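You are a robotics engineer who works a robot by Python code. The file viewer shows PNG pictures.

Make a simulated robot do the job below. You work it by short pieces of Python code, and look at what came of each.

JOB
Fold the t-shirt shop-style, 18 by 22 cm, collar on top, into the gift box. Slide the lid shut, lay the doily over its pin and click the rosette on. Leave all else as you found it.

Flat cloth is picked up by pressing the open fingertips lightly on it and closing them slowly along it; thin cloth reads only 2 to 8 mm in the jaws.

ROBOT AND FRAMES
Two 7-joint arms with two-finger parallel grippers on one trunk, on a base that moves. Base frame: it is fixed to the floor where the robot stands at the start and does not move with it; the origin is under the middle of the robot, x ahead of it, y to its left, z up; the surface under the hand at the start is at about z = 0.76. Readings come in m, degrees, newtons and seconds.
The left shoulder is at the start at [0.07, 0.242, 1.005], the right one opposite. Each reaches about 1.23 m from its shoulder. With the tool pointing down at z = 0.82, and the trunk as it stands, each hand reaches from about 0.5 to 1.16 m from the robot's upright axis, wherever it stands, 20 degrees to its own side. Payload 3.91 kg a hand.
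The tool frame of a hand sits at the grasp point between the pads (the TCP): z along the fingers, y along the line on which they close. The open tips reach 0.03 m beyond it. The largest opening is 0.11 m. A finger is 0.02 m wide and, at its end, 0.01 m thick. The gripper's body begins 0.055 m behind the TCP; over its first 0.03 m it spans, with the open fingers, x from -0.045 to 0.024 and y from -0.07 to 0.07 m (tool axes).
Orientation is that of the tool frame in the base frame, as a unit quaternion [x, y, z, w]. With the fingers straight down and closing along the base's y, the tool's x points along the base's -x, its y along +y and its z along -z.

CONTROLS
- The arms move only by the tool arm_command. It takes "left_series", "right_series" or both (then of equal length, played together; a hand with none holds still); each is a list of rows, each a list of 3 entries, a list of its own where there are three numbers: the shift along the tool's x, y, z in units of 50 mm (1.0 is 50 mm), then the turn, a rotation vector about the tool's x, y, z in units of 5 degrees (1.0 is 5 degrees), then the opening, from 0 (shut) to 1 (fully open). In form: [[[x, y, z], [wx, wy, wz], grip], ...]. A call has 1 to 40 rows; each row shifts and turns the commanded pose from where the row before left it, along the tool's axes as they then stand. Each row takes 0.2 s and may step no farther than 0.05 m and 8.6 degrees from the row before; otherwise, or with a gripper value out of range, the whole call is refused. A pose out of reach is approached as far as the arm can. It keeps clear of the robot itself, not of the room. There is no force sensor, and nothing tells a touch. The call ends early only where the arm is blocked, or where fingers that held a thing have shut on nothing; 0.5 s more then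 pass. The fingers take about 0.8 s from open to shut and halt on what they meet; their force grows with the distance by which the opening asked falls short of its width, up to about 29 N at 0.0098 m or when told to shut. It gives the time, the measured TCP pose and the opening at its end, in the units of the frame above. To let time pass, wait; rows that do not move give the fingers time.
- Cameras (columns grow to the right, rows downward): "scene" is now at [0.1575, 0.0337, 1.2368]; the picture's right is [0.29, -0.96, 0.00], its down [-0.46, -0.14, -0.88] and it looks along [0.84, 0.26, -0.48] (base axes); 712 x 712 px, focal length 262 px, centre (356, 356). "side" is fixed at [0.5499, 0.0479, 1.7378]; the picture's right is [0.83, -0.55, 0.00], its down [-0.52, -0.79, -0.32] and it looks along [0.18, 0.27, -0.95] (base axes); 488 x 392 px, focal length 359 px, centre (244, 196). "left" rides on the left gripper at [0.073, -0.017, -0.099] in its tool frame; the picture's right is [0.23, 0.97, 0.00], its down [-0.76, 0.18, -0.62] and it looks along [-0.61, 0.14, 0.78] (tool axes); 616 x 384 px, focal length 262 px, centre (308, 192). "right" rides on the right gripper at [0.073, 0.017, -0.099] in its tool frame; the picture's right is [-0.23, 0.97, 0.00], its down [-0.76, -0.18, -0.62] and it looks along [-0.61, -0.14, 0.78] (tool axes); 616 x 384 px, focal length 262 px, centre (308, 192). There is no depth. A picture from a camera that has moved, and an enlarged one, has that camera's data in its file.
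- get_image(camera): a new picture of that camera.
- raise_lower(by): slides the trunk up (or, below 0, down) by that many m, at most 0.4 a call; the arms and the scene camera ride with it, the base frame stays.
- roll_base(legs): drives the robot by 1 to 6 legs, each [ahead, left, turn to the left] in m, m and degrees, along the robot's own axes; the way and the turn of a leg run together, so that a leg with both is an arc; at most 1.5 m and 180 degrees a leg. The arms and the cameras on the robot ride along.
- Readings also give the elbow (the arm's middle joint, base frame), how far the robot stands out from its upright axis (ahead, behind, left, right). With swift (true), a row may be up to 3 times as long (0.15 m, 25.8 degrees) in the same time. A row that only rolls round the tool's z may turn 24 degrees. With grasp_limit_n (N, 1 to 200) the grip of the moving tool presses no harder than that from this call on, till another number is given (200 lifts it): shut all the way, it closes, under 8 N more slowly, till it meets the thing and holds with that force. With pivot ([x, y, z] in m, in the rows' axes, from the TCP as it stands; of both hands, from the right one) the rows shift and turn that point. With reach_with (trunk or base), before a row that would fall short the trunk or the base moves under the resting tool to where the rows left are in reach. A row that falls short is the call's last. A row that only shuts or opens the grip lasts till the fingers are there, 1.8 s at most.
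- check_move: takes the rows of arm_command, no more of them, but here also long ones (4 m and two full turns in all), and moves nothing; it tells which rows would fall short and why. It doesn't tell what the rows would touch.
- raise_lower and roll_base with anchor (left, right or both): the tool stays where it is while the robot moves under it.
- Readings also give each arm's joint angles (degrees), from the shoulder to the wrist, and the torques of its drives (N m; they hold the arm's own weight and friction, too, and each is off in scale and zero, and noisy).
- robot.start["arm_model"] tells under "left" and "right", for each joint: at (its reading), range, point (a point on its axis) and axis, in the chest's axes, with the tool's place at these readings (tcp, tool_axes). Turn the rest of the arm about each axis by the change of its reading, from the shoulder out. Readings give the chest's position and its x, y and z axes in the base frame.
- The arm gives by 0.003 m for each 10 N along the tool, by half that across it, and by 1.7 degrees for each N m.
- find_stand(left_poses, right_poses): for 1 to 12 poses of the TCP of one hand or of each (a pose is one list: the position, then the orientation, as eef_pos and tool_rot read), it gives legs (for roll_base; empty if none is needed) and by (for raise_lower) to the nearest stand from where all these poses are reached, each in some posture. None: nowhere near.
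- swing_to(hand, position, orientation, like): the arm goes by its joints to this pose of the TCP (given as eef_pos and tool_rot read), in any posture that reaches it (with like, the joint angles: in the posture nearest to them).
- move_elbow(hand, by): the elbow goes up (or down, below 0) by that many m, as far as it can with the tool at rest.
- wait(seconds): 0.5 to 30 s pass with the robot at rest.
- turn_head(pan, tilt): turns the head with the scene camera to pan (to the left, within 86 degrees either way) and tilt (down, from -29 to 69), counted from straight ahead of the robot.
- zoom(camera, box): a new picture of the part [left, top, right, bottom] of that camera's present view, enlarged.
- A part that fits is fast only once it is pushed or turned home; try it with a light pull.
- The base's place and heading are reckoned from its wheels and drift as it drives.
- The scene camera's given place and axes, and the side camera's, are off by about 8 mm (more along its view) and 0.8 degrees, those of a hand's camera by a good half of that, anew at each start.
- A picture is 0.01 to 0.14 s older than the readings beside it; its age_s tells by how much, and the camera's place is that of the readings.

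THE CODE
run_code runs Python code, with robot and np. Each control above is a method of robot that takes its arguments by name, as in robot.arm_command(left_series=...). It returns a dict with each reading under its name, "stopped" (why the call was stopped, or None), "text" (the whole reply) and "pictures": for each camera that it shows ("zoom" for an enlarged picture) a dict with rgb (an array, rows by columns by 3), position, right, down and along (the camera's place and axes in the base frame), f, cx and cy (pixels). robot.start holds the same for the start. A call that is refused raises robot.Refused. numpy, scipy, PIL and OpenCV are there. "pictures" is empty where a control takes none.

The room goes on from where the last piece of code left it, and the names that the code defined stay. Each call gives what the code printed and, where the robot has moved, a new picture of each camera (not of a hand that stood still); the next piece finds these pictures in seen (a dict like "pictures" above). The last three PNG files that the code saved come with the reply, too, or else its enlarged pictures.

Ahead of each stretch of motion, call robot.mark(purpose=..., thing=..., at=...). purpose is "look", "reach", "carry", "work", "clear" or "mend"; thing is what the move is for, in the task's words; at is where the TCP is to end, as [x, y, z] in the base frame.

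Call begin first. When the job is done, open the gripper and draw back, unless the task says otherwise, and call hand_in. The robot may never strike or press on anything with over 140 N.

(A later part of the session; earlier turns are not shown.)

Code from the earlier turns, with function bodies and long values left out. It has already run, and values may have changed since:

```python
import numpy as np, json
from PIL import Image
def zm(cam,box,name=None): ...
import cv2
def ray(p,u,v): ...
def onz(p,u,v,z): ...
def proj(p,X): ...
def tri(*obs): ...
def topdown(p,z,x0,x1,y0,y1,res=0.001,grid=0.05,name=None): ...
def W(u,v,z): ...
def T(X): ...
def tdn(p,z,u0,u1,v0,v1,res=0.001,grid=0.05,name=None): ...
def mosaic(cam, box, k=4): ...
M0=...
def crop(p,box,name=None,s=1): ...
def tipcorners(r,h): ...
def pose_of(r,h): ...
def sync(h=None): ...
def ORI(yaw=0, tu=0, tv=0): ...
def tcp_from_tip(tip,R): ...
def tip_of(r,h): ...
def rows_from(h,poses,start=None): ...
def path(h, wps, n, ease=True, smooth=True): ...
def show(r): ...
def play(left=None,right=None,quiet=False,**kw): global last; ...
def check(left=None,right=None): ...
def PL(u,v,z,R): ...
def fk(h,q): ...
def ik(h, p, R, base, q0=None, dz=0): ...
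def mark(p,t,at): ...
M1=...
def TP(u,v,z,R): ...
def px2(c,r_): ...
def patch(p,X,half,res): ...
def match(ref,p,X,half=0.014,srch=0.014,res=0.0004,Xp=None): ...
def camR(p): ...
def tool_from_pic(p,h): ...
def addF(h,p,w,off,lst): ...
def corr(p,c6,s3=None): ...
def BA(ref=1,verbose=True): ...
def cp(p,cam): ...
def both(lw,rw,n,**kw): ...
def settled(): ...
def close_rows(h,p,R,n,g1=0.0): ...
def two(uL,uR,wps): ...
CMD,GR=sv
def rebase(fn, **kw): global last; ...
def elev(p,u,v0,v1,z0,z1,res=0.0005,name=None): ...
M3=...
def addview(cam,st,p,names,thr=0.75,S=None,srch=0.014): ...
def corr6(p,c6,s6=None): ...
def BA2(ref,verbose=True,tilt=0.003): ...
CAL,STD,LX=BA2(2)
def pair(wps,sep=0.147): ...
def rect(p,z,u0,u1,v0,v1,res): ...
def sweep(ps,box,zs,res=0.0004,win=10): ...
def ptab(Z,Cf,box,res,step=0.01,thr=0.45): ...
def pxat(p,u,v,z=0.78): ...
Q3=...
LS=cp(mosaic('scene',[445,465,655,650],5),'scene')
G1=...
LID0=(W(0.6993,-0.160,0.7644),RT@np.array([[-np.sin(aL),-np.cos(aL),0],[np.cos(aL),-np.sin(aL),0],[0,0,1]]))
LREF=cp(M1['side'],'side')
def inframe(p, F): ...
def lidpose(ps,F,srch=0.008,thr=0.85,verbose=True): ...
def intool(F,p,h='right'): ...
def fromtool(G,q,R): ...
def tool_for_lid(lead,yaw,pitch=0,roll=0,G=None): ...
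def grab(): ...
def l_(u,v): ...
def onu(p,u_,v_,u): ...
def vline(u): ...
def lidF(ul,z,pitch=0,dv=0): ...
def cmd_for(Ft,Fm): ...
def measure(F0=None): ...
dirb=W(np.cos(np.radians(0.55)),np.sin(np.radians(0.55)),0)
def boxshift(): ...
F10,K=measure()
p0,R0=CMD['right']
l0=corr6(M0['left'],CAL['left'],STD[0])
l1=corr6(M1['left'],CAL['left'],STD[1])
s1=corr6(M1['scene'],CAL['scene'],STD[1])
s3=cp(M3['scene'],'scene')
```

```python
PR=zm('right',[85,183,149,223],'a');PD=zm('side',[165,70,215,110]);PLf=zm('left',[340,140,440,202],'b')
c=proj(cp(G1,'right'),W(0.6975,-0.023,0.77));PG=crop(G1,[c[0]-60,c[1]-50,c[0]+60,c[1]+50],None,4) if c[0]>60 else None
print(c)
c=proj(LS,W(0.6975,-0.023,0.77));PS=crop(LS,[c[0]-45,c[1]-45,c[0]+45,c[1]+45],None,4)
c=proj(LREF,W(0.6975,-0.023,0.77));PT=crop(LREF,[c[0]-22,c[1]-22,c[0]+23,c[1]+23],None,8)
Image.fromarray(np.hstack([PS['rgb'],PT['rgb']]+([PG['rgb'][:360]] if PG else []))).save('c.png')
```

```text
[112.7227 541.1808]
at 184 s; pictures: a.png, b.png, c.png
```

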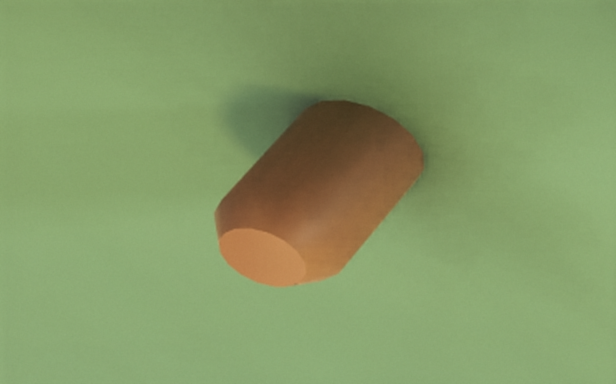

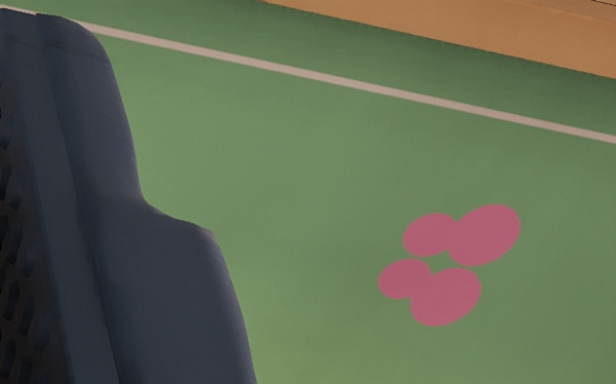

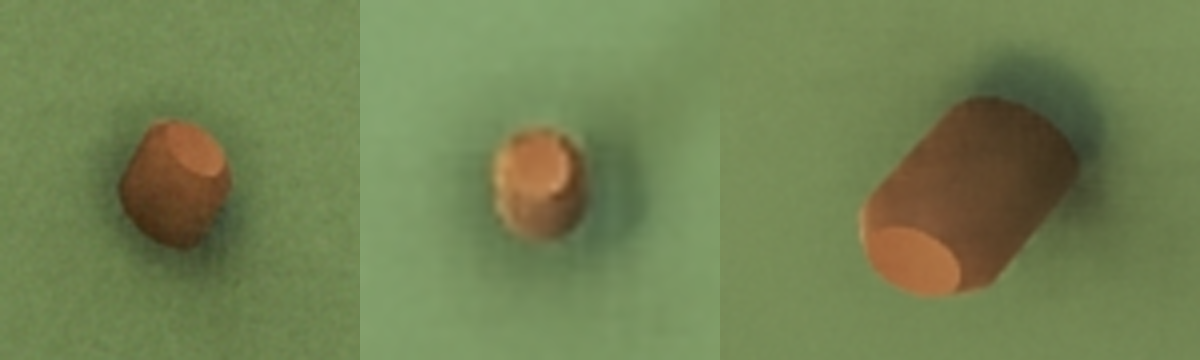

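```python
a1=inframe(cp(PR,'right'),F10);a2=inframe(cp(PG,'right'),LID0);a3=inframe(PS,LID0);a4=inframe(PT,LID0)
X,e=tri((a1,262,257.5),(a2,914-720,261),(a3,198,150),(a4,538-360,165));PINL=T(X);print('pin top in lid frame',PINL,e)
print('top dia',np.linalg.norm(onz(a1,220,247,X[2])-onz(a1,305,270,X[2])),'body dia',np.linalg.norm(onz(a1,215,215,X[2]-0.002)-onz(a1,337,275,X[2]-0.002)))
print('pin top now',T(F10[0]+F10[1]@PINL))
mark('clear','lid',TP(0.815,0.339,0.89,ORI(90)))
p0,R0=CMD['right']
r=play(None,[(p0-dirb*0.0004,R0,0.028/0.11)],quiet=True)
OD=ORI(87.7)
Rw=path('right',[(p0+[0,0,0.03],R0,0.3),(TP(0.845,0.26,0.915,OD),OD,0.7),(TP(0.89,0.13,0.88,OD),OD,1),(TP(0.897,0.1085,0.80,OD),OD,1)],17)
c=check(None,Rw)
if 'every row is in reach' in c['text']:
    mark('reach','doily',TP(0.8955,0.108,0.77,OD));r=play(None,Rw)
    D1=mosaic('right',[120,20,500,260],3)
    tdn(cp(D1,'right'),0.7755,0.82,0.97,0.04,0.19,res=0.00025,grid=0.01,name='a');zm('side',[110,25,250,165],'b');
```

```text
pin top in lid frame [ 0.1369 -0.0005  0.0115] 0.00022647953190924034
top dia 0.005083771115404109 body dia 0.007780027936362816
pin top now [0.9463 0.3405 0.8638]
right_series max step 0.6385920733133172 0.7061508454731598
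every row is in reach
left tip(u,v,z) [0.829  0.4794 0.952 ] w 0.0251 err mm [-1.  -0.6  2. ] deg 0.01 tq [24.32, -9.28, 16.26, -4.56, -0.13, 0.08, -0.08]
right tip(u,v,z) [0.8959 0.1074 0.8002] w 0.11 err mm [-1.2 -1.2  0.2] deg 0.46 tq [52.32, -1.94, 20.65, 4.98, -0.13, 0.78, -0.45]
t 189.0 stopped None
at 189 s; pictures: scene, right, side, a.png, b.png
```

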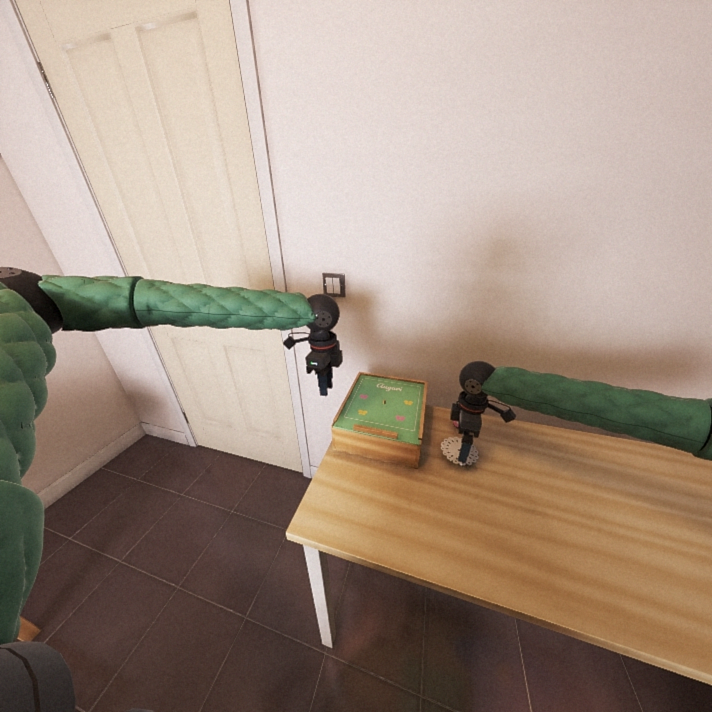

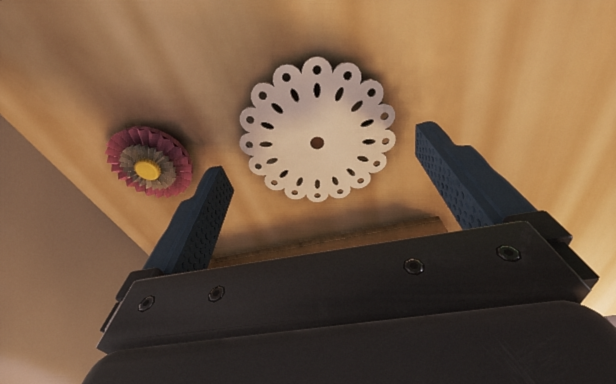

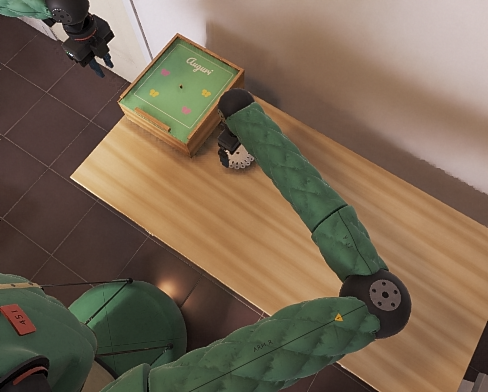

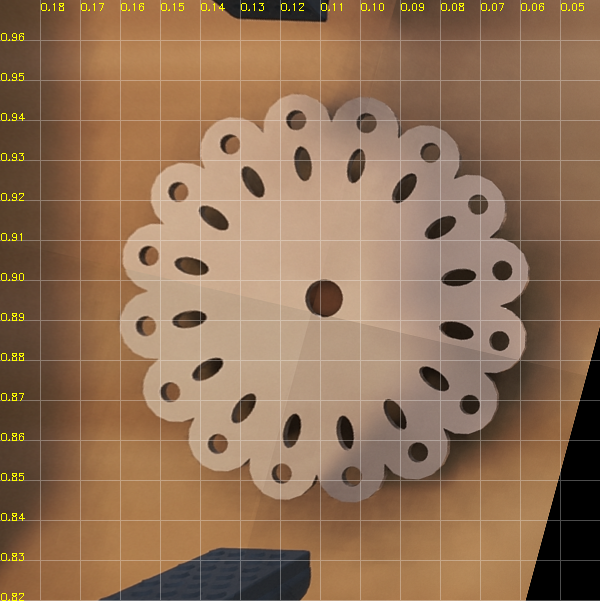

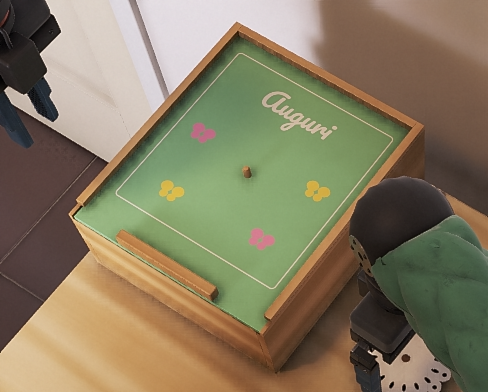

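```python
r=play(None,path('right',[(TP(0.8966,0.1099,0.7698,OD),OD,1)],4))
r=play(None,[(CMD['right'][0],OD,0.085/0.11)],grasp_limit_n=7)
D2=mosaic('right',[180,20,460,260],3)
Image.fromarray(D2['rgb']).save('a.png');zm('scene',[435,425,485,475],'b');
```

```text
left tip(u,v,z) [0.8289 0.4795 0.9517] w 0.0251 err mm [-1.1 -0.5  1.7] deg 0.01 tq [25.28, -8.85, 16.74, -4.81, -0.12, 0.09, -0.09]
right tip(u,v,z) [0.8955 0.1094 0.7704] w 0.11 err mm [-1.1 -0.6  0.6] deg 0.46 tq [57.23, -1.29, 23.13, 7.14, 0.04, 0.76, -0.09]
t 190.0 stopped None
left tip(u,v,z) [0.8288 0.4795 0.9518] w 0.0251 err mm [-1.2 -0.5  1.8] deg 0.01 tq [24.54, -9.58, 16.74, -5.35, -0.13, 0.12, -0.13]
right tip(u,v,z) [0.8955 0.1089 0.7698] w 0.1005 err mm [-1.1 -1.1 -0. ] deg 0.42 tq [53.31, -3.78, 21.26, 6.45, -0.07, 0.73, -0.3]
t 191.2 stopped None
at 191 s; pictures: scene, right, side, a.png, b.png
```

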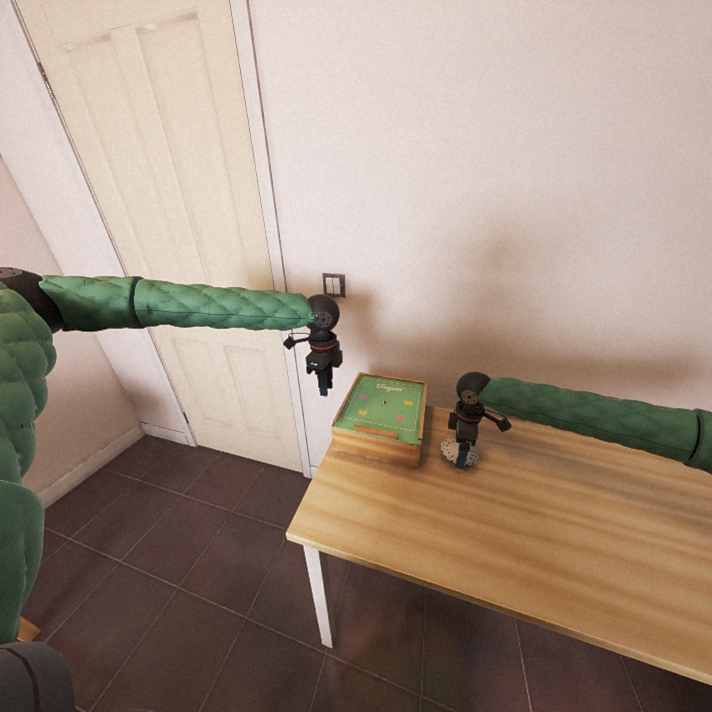

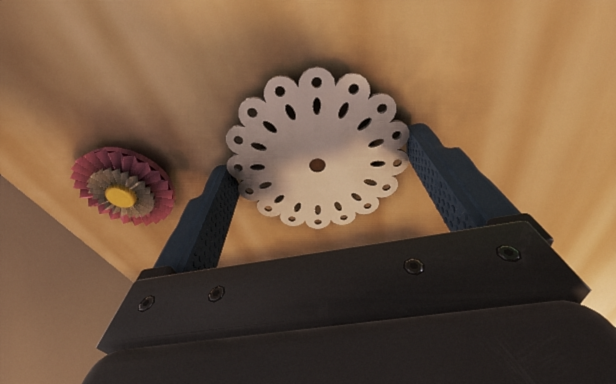

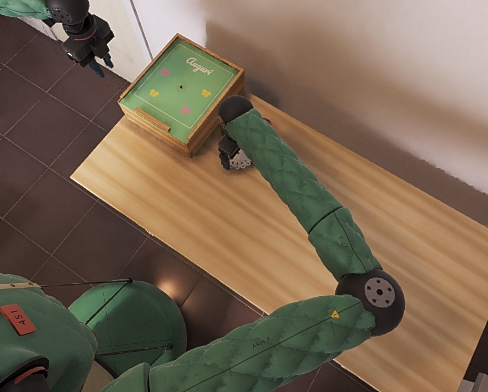

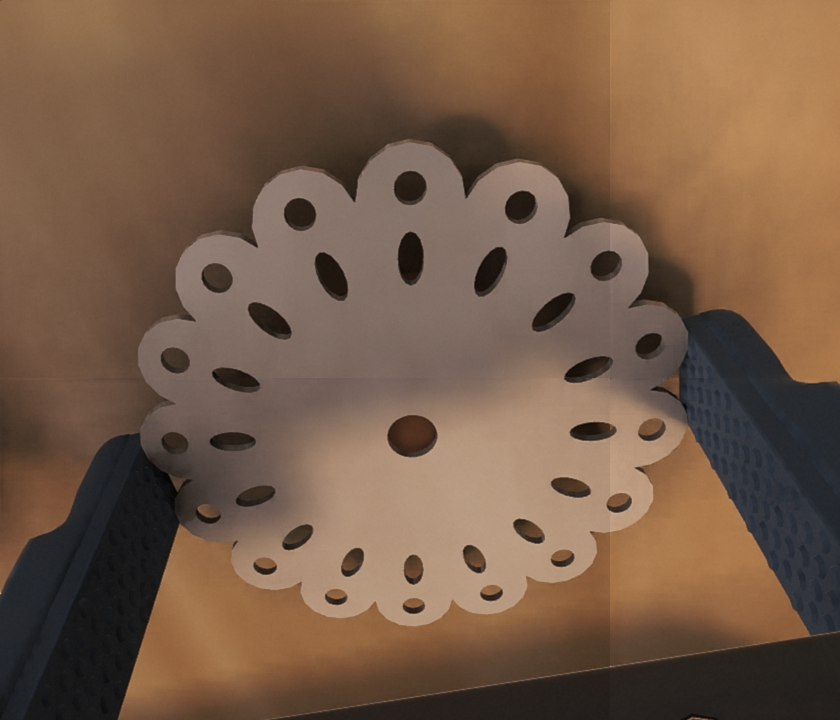

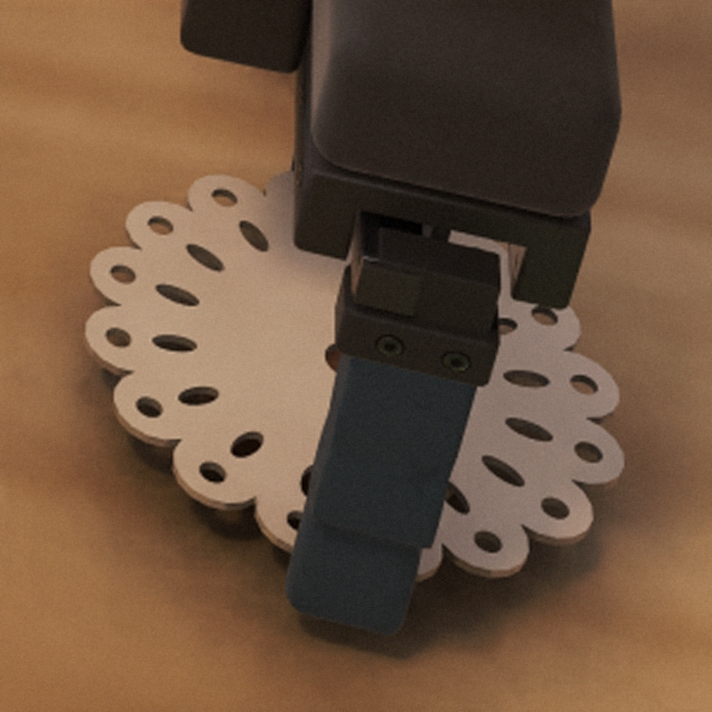

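```python
q,R=tool_from_pic(D2,'right');HOLE=R.inv().apply(onz(cp(D2,'right'),412.3,436,0.7755)-q);print('hole in tool',HOLE)
PIN=F10[0]+F10[1]@PINL
Fl=lidpose([cp(mosaic('side',[110,25,250,165],5),'side'),cp(mosaic('scene',[325,365,435,450],6),'scene'),cp(mosaic('left',[280,100,560,280],3),'left')],F10);print('pin by other cameras',T(Fl[0]+Fl[1]@PINL))
tgt=PIN+[0,0,0.0045]-OD.apply(HOLE)+W(0.0015,0.0008,-0.0008)
Rw=path('right',[(TP(0.899,0.113,0.83,OD),OD,GR['right']),(TP(0.915,0.17,0.888,OD),OD,GR['right']),(TP(0.942,0.31,0.892,OD),OD,GR['right']),(tgt+[0,0,0.012],OD,GR['right']),(tgt,OD,GR['right'])],20)
print(min(T(w[0])[2]-0.03 for w in Rw if T(w[0])[1]>0.15 and T(w[0])[1]<0.29))
c=check(None,Rw)
if 'every row is in reach' in c['text']:
    mark('carry','doily',tgt-[0,0,0.009]);r=play(None,Rw)
    D3=zm('right',[293,150,341,180],'a');zm('scene',[355,380,415,425],'b');zm('left',[340,150,480,240],'c')
```

```text
hole in tool [0.0001 0.0001 0.0245]
n [9, 9, 6] rms mrad 0.98 origin [0.8076 0.339  0.8553] ypr [ 0.56  0.74 -0.16] lead [1.0831 0.3416 0.8518]
pin by other cameras [0.9447 0.3399 0.865 ]
0.8816895559701106
right_series max step 0.48251504346881 0.0
every row is in reach
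left tip(u,v,z) [0.8288 0.4797 0.9517] w 0.0251 err mm [-1.2 -0.3  1.7] deg 0.01 tq [24.93, -8.97, 16.78, -4.73, -0.09, 0.14, -0.11]
right tip(u,v,z) [0.9459 0.3409 0.8628] w 0.1005 err mm [-2.1 -0.6  0.9] deg 0.53 tq [60.75, -4.4, 21.9, 5.08, -0.05, 0.88, -0.55]
t 195.7 stopped None
at 196 s; pictures: scene, right, side, a.png, b.png, c.png
```

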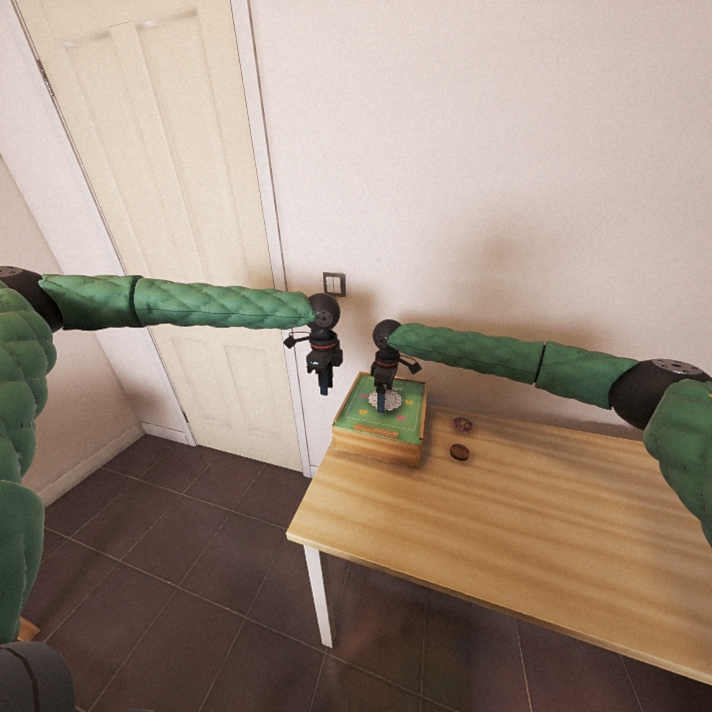

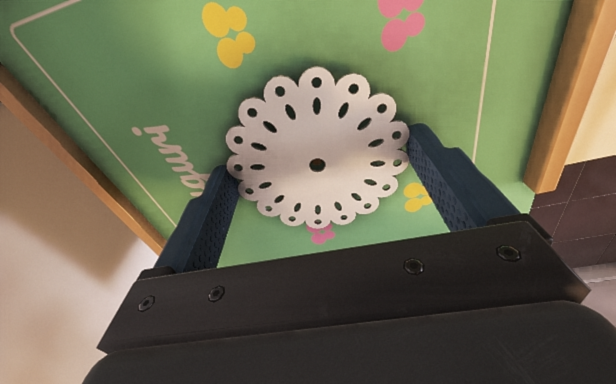

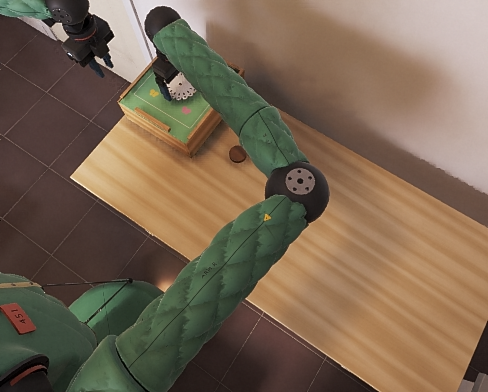

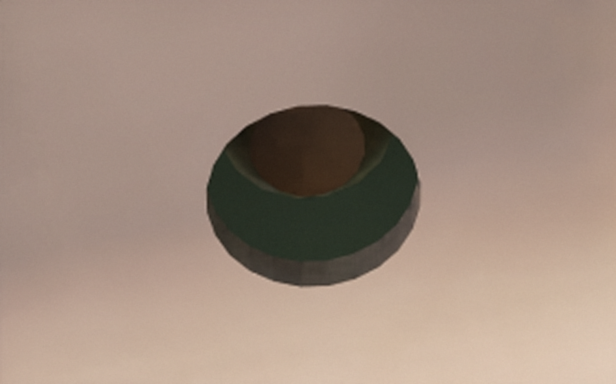

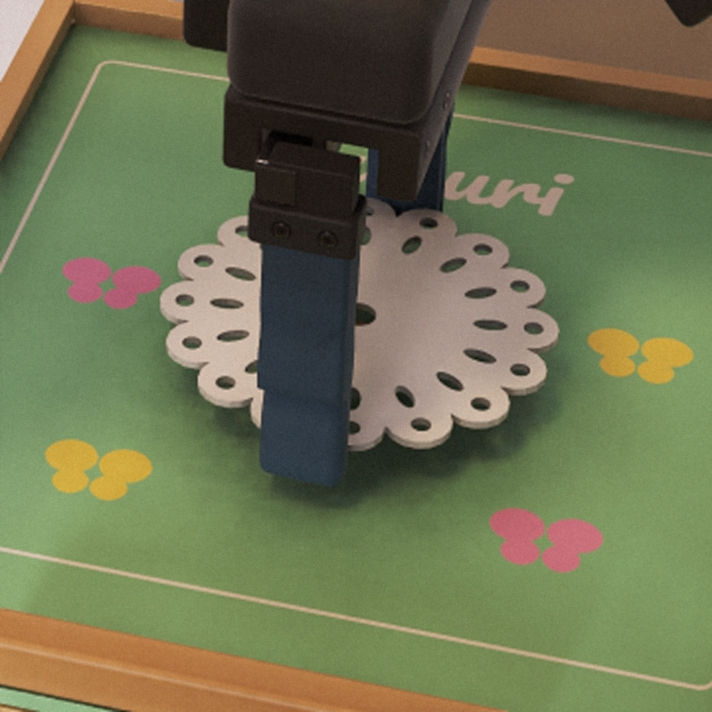

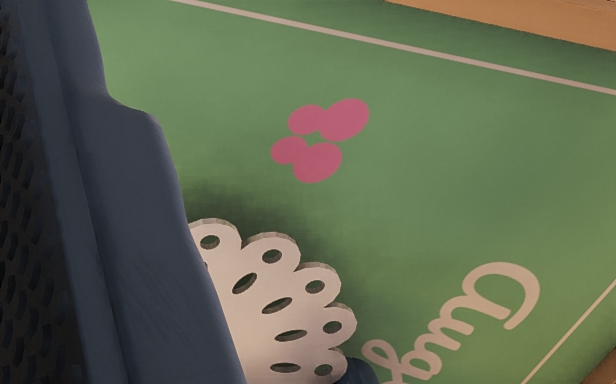

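```python
D4=mosaic('right',[0,0,540,270],3);Fd=lidpose([cp(D4,'right')],F10);PINd=Fd[0]+Fd[1]@PINL
q,R=tool_from_pic(D3,'right');hole=q+R.apply(HOLE)
print('pin from lid print',T(PINd),'pin through hole',T(onz(cp(D3,'right'),306,147,PINd[2])),'hole',T(hole),T(onz(cp(D3,'right'),313,195.5,hole[2])))
```

```text
n [3] rms mrad 0.0 origin [0.8097 0.3398 0.8507] ypr [ 0.52 -0.42  0.19] lead [1.0852 0.3423 0.8527]
pin from lid print [0.9466 0.3405 0.8632] pin through hole [0.9462 0.3409 0.8632] hole [0.9459 0.3403 0.8684] [0.9459 0.3402 0.8684]
at 196 s; pictures: 732_zoom.png, 733_zoom.png, 734_zoom.png
```

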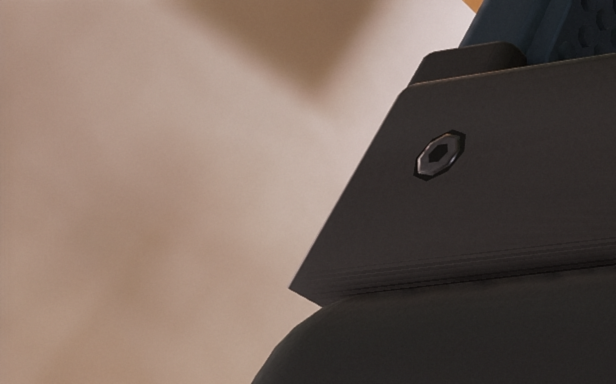

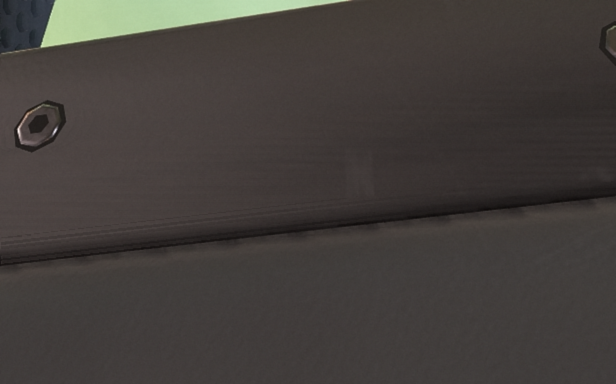

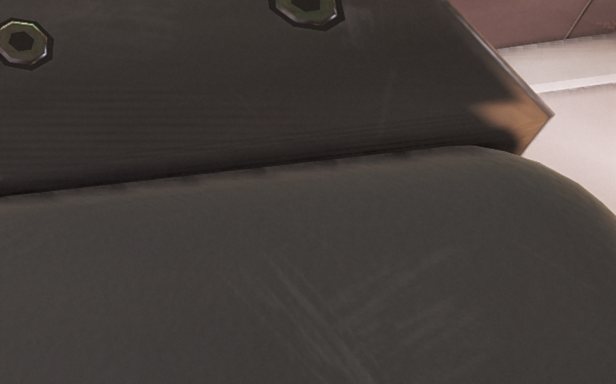

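```python
p0,R0=CMD['right']
r=play(None,path('right',[(p0+W(0.0004,0.0003,-0.0098),R0,GR['right'])],4))
zm('right',[293,150,341,180],'a');zm('scene',[355,380,415,425],'b');
```

```text
left tip(u,v,z) [0.8288 0.4795 0.9517] w 0.0251 err mm [-1.2 -0.5  1.7] deg 0.01 tq [24.9, -8.96, 16.72, -4.87, -0.1, 0.06, -0.11]
right tip(u,v,z) [0.9464 0.3414 0.8535] w 0.1005 err mm [-2.  -0.4  1.4] deg 0.45 tq [62.09, -4.76, 23.42, 6.62, -0.05, 0.75, -0.49]
t 196.7 stopped None
at 197 s; pictures: scene, right, side, a.png, b.png
```

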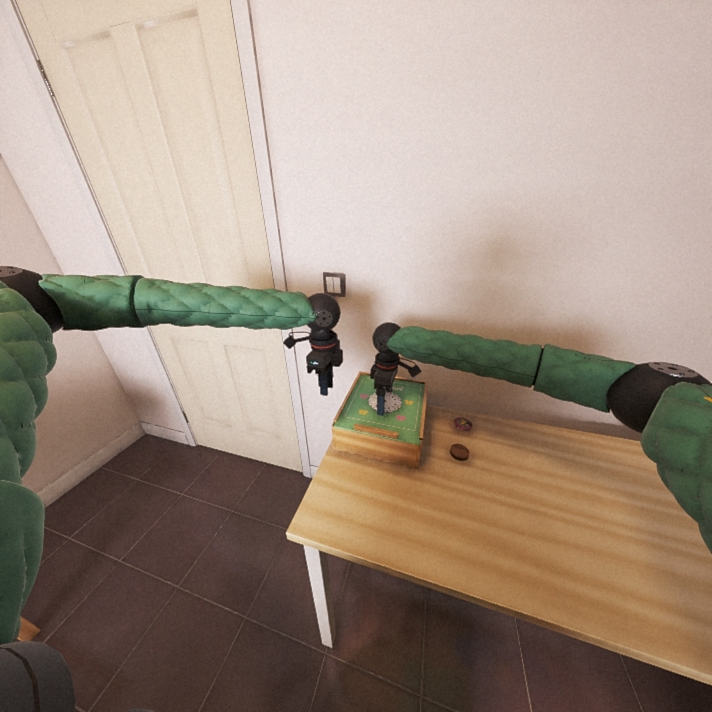

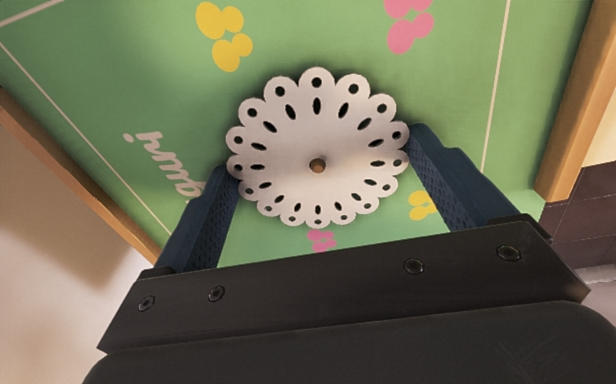

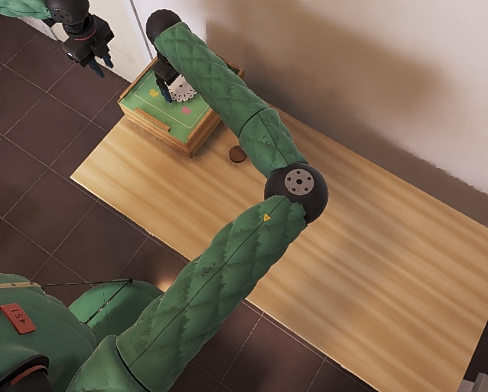

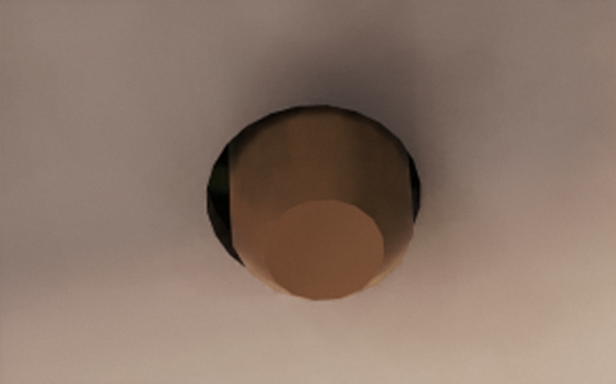

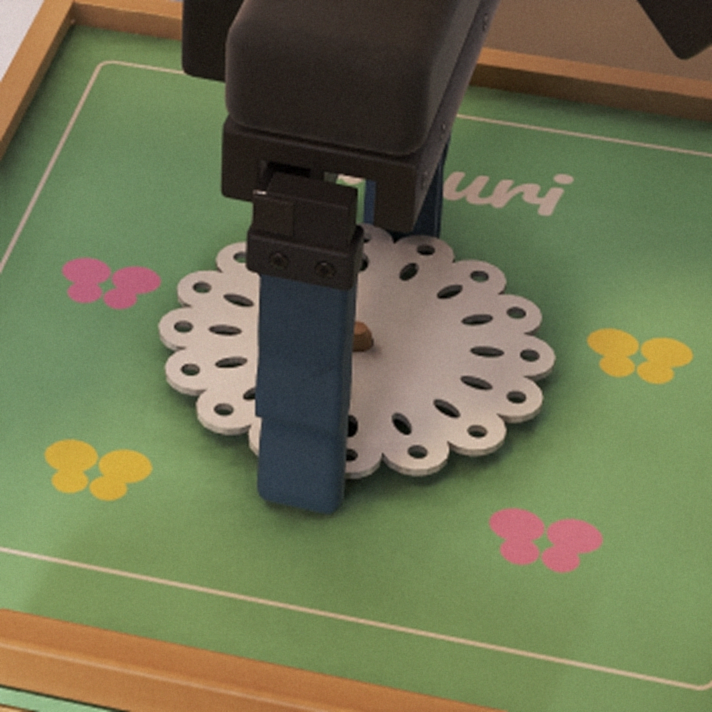

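```python
p0,R0=CMD['right']
mark('clear','doily',p0+[0,0,0.035])
r=play(None,[(p0+[0,0,-0.0008],R0,1.0)],quiet=True)
g7=0.074/0.11
Rw=path('right',[(p0+[0,0,0.028],R0,1),(TP(0.97,0.25,0.905,OD),OD,0.9),(TP(1.008,0.115,0.875,OD),OD,g7),(TP(1.013,0.0955,0.80,OD),OD,g7)],17)
c=check(None,Rw)
if 'every row is in reach' in c['text']:
    mark('reach','rosette',TP(1.0115,0.0945,0.764,OD));r=play(None,Rw)
    E1=zm('right',[250,85,390,172],'a');zm('scene',[355,380,415,425],'b');E1s=zm('scene',[447,408,479,440],'c')
```

```text
right_series max step 0.6464216540967883 0.0
every row is in reach
left tip(u,v,z) [0.8288 0.4794 0.9517] w 0.0251 err mm [-1.2 -0.6  1.7] deg 0.01 tq [25.14, -9.16, 16.83, -4.86, -0.12, 0.12, -0.09]
right tip(u,v,z) [1.0122 0.0955 0.8004] w 0.0739 err mm [-0.9 -0.   0.4] deg 0.13 tq [58.98, -0.09, 23.15, 6.13, 0.21, 0.58, -0.59]
t 201.2 stopped None
at 201 s; pictures: scene, right, side, a.png, b.png, c.png
```

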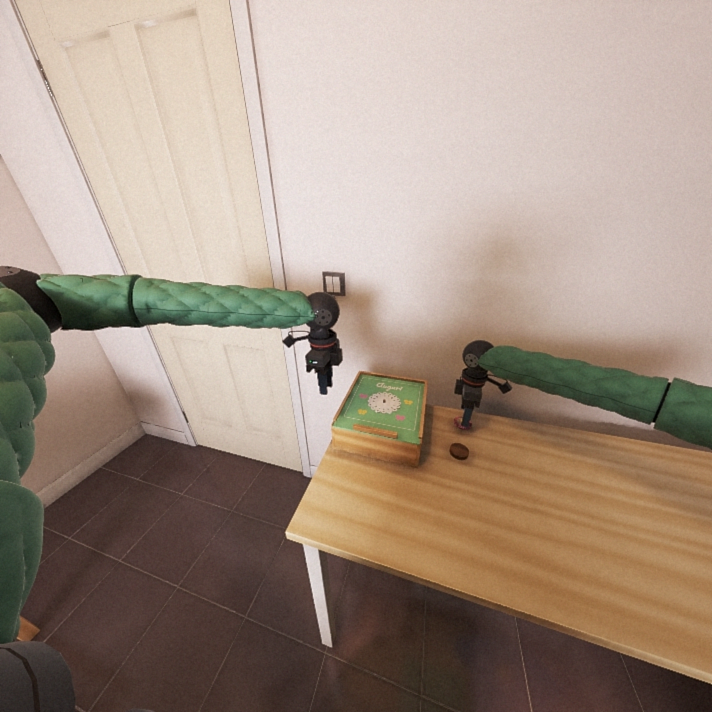

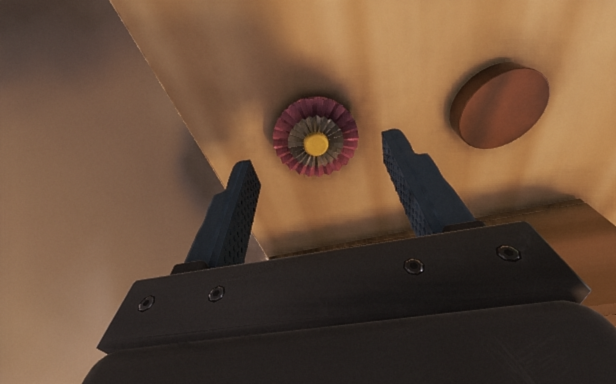

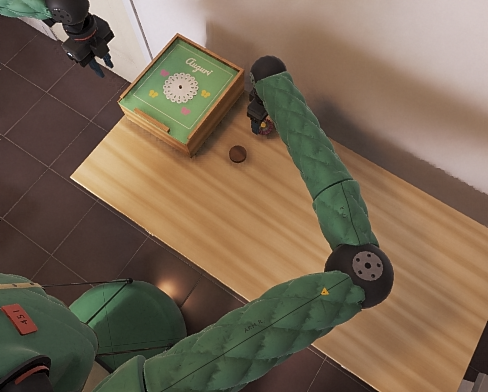

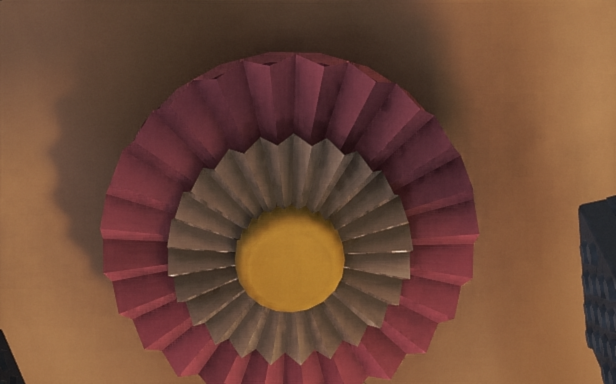

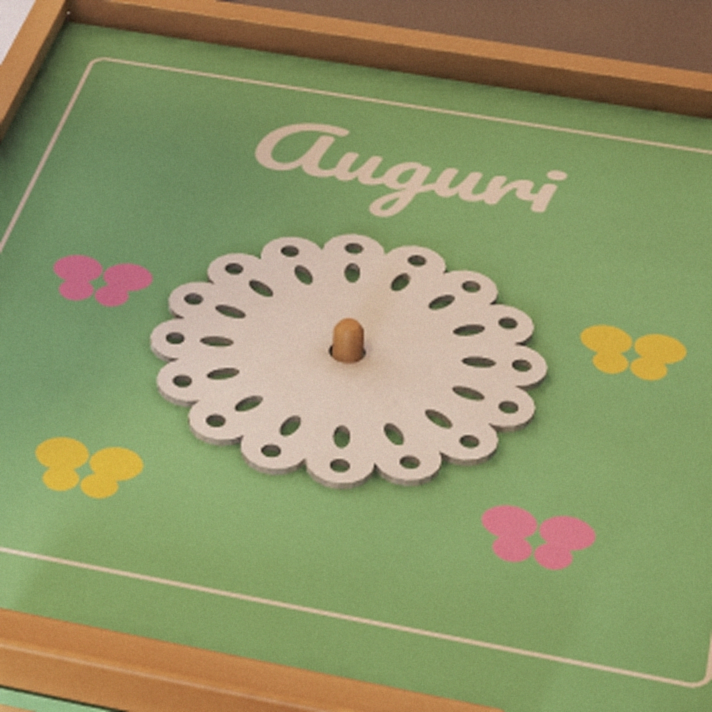

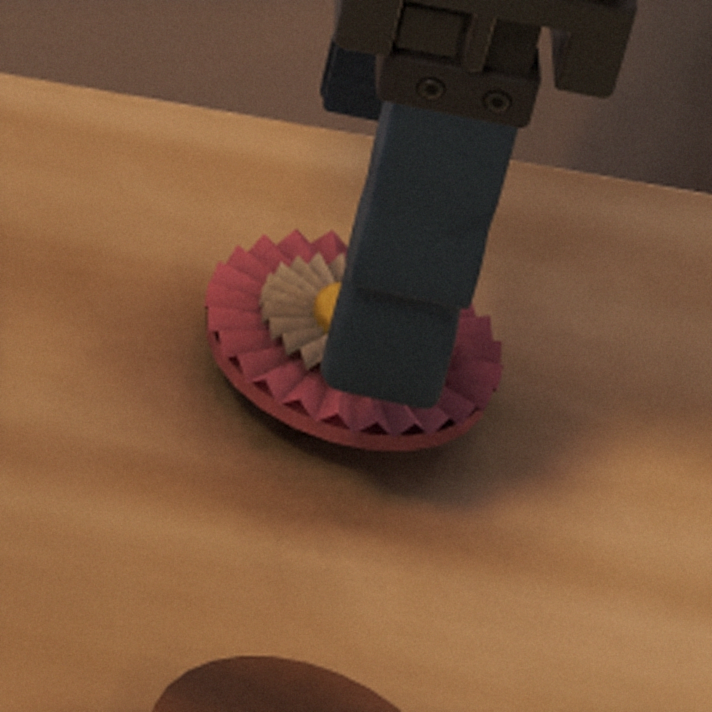

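```python
def yellow(p,X,r=0.016):
    c=proj(p,X);rad=int(p['f']*r/np.linalg.norm(np.array(p['position'])-X));x0,y0=max(0,int(c[0])-rad),max(0,int(c[1])-rad)
    im=p['rgb'][y0:int(c[1])+rad,x0:int(c[0])+rad].astype(float);im=cv2.GaussianBlur(im,(0,0),0.8)
    m=((im[...,1]/(im[...,2]+5))>1.75)&(im[...,1]>0.55*im[...,0])
    n,l,st,ce=cv2.connectedComponentsWithStats(m.astype(np.uint8));i=1+st[1:,4].argmax()
    return ce[i]+[x0+0.5,y0+0.5],st[i,4]
X0=W(1.012,0.095,0.779);e1=cp(E1,'right');d1=cp(D1,'right')
ob=[]
for p in(e1,d1,l1,s1,s3):
    try:
        uv,a=yellow(p,X0);ob.append((p,*uv));print(uv,a)
    except Exception as ex: print('none',ex)
X,e=tri(*ob);print('button',T(X),e);X,e=tri(*ob[:2]);print('button, right camera only',T(X),e)
Image.fromarray(np.vstack([np.hstack([tdn(p,z,0.975,1.05,0.06,0.13,res=0.0002,grid=0.01) for p in(e1,d1,cp(E1s,'scene'),s1)]) for z in(0.768,0.774)])).save('a.png')
```

```text
[290.8687 259.9376] 8843
[ 82.8916 448.4962] 3662
[1018.4254  471.4291] 804
[874.0153 180.8724] 196
[611.6866 647.1603] 209
button [1.0122 0.095  0.7805] 0.0005723707214173096
button, right camera only [1.012  0.095  0.7809] 0.00022953093023760126
at 201 s; pictures: a.png
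```

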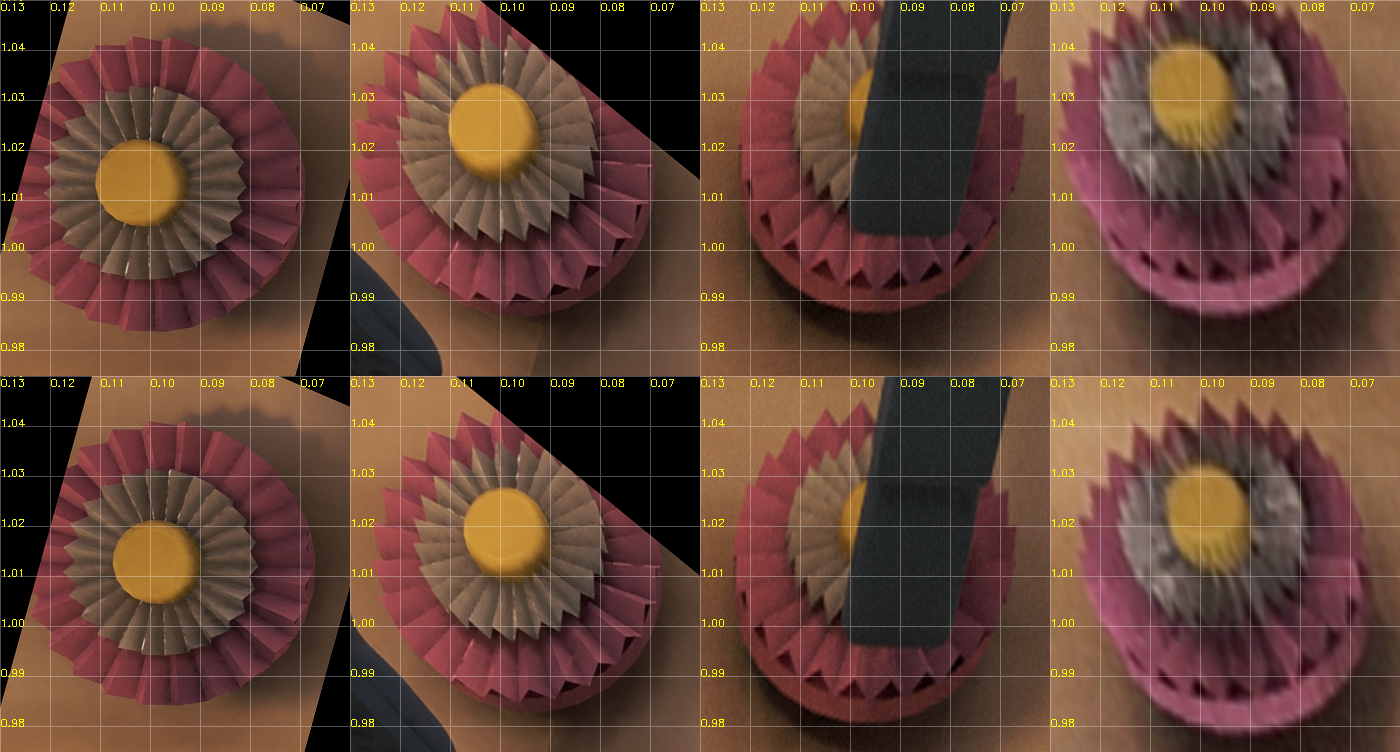

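```python
r=play(None,path('right',[(TP(1.0129,0.0952,0.7648,OD),OD,0.068/0.11)],4))
r=play(None,[(CMD['right'][0],OD,0.0)],grasp_limit_n=20)
E2=zm('right',[240,110,400,210],'a')
uv,a=yellow(cp(E2,'right'),X0);q,R=tool_from_pic(E2,'right');B=onz(cp(E2,'right'),*uv,0.7807);BUT=R.inv().apply(B-q);print(uv,T(B),BUT,'tool',T(q),R.as_euler('xyz',degrees=True))
```

```text
left tip(u,v,z) [0.829  0.4794 0.9516] w 0.0251 err mm [-1.  -0.6  1.6] deg 0.01 tq [25.24, -9.01, 16.74, -4.74, -0.07, 0.09, -0.08]
right tip(u,v,z) [1.0121 0.0951 0.7653] w 0.068 err mm [-0.7 -0.1  0.5] deg 0.28 tq [60.93, -2.85, 22.65, 6.19, 0.08, 0.82, -0.41]
t 202.2 stopped None
left tip(u,v,z) [0.8288 0.4795 0.9517] w 0.0251 err mm [-1.2 -0.5  1.7] deg 0.01 tq [25.0, -9.6, 16.66, -5.13, -0.09, 0.08, -0.15]
right tip(u,v,z) [1.0121 0.0958 0.7655] w 0.0522 err mm [-0.9  0.6  0.7] deg 0.25 tq [59.17, -1.07, 22.78, 5.8, 0.02, 1.34, -0.1]
t 203.7 stopped None
[301.4214 250.9002] [1.0116 0.0953 0.7807] [-0.0002  0.0001  0.0149] tool [1.0117 0.0951 0.7956] [-179.789    -0.0162  -69.4832]
at 204 s; pictures: scene, right, side, a.png
```

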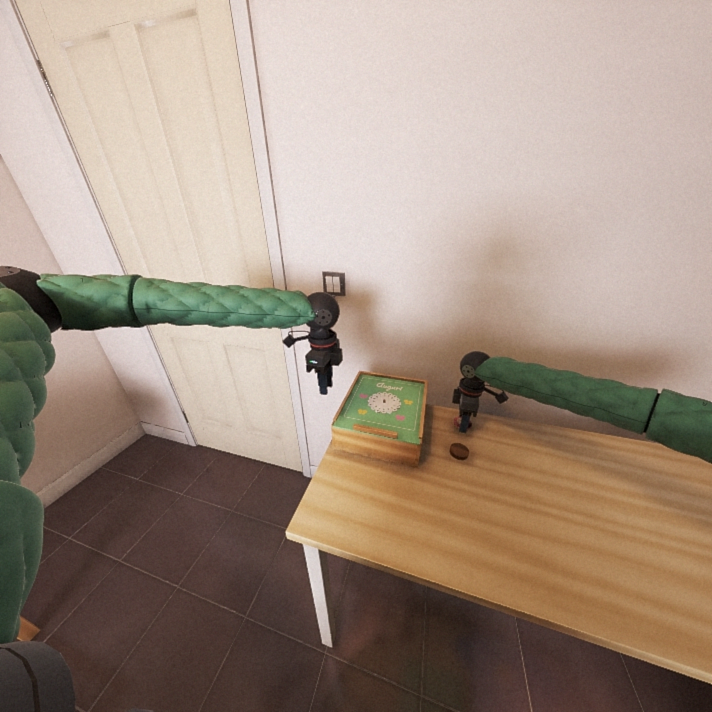

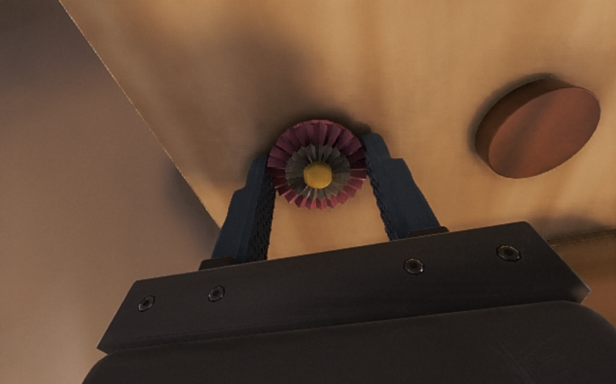

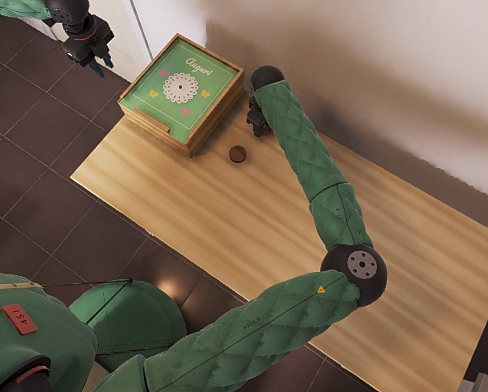

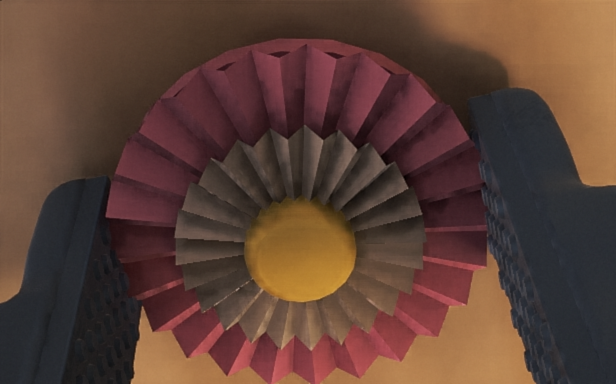

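```python
HUB=np.array([BUT[0],BUT[1],0.0366]);PINW=W(0.9463,0.3407,0.8635)
tgt=PINW+[0,0,0.003]-OD.apply(HUB)+W(0.0018,0.0006,-0.0009)
Rw=path('right',[(TP(1.011,0.10,0.83,OD),OD,0),(TP(0.995,0.16,0.892,OD),OD,0),(TP(0.954,0.31,0.90,OD),OD,0),(tgt+[0,0,0.012],OD,0),(tgt,OD,0)],20)
c=check(None,Rw)
if 'every row is in reach' in c['text']:
    mark('carry','rosette',tgt-[0,0,0.012]);r=play(None,Rw)
    E3=mosaic('right',[0,0,540,270],3);Fd=lidpose([cp(E3,'right')],F10)
    q,R=tool_from_pic(E3,'right');print('pin',T(Fd[0]+Fd[1]@PINL),'hub',T(q+R.apply(HUB)),'tilt',T(R.apply([0,0,1])))
    E4=zm('right',[240,110,400,210]);print(yellow(cp(E4,'right'),q+R.apply(BUT)))
    tdn(cp(E3,'right'),0.854,0.88,1.01,0.275,0.405,res=0.00025,grid=0.01,name='a');zm('scene',[365,380,405,420],'b');zm('left',[340,150,440,240],'c')
```

```text
right_series max step 0.5110072803848787 0.0
every row is in reach
left tip(u,v,z) [0.8289 0.4796 0.9517] w 0.0251 err mm [-1.1 -0.4  1.7] deg 0.01 tq [24.84, -9.1, 16.77, -4.97, -0.14, 0.11, -0.13]
right tip(u,v,z) [0.9461 0.341  0.8732] w 0.053 err mm [-2.1 -0.1  1. ] deg 0.25 tq [62.57, -3.91, 23.86, 6.11, -0.01, 0.81, -0.13]
t 208.2 stopped None
n [5] rms mrad 0.28 origin [0.8065 0.3399 0.8515] ypr [ 0.62 -0.31  0.21] lead [1.082  0.3428 0.853 ]
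pin [0.9434 0.3408 0.8637] hub [0.9458 0.3406 0.8669] tilt [ 0.0031 -0.0006 -1.    ]
(array([300.8086, 250.5338]), np.int32(8789))
at 208 s; pictures: scene, right, side, a.png, b.png, c.png
```

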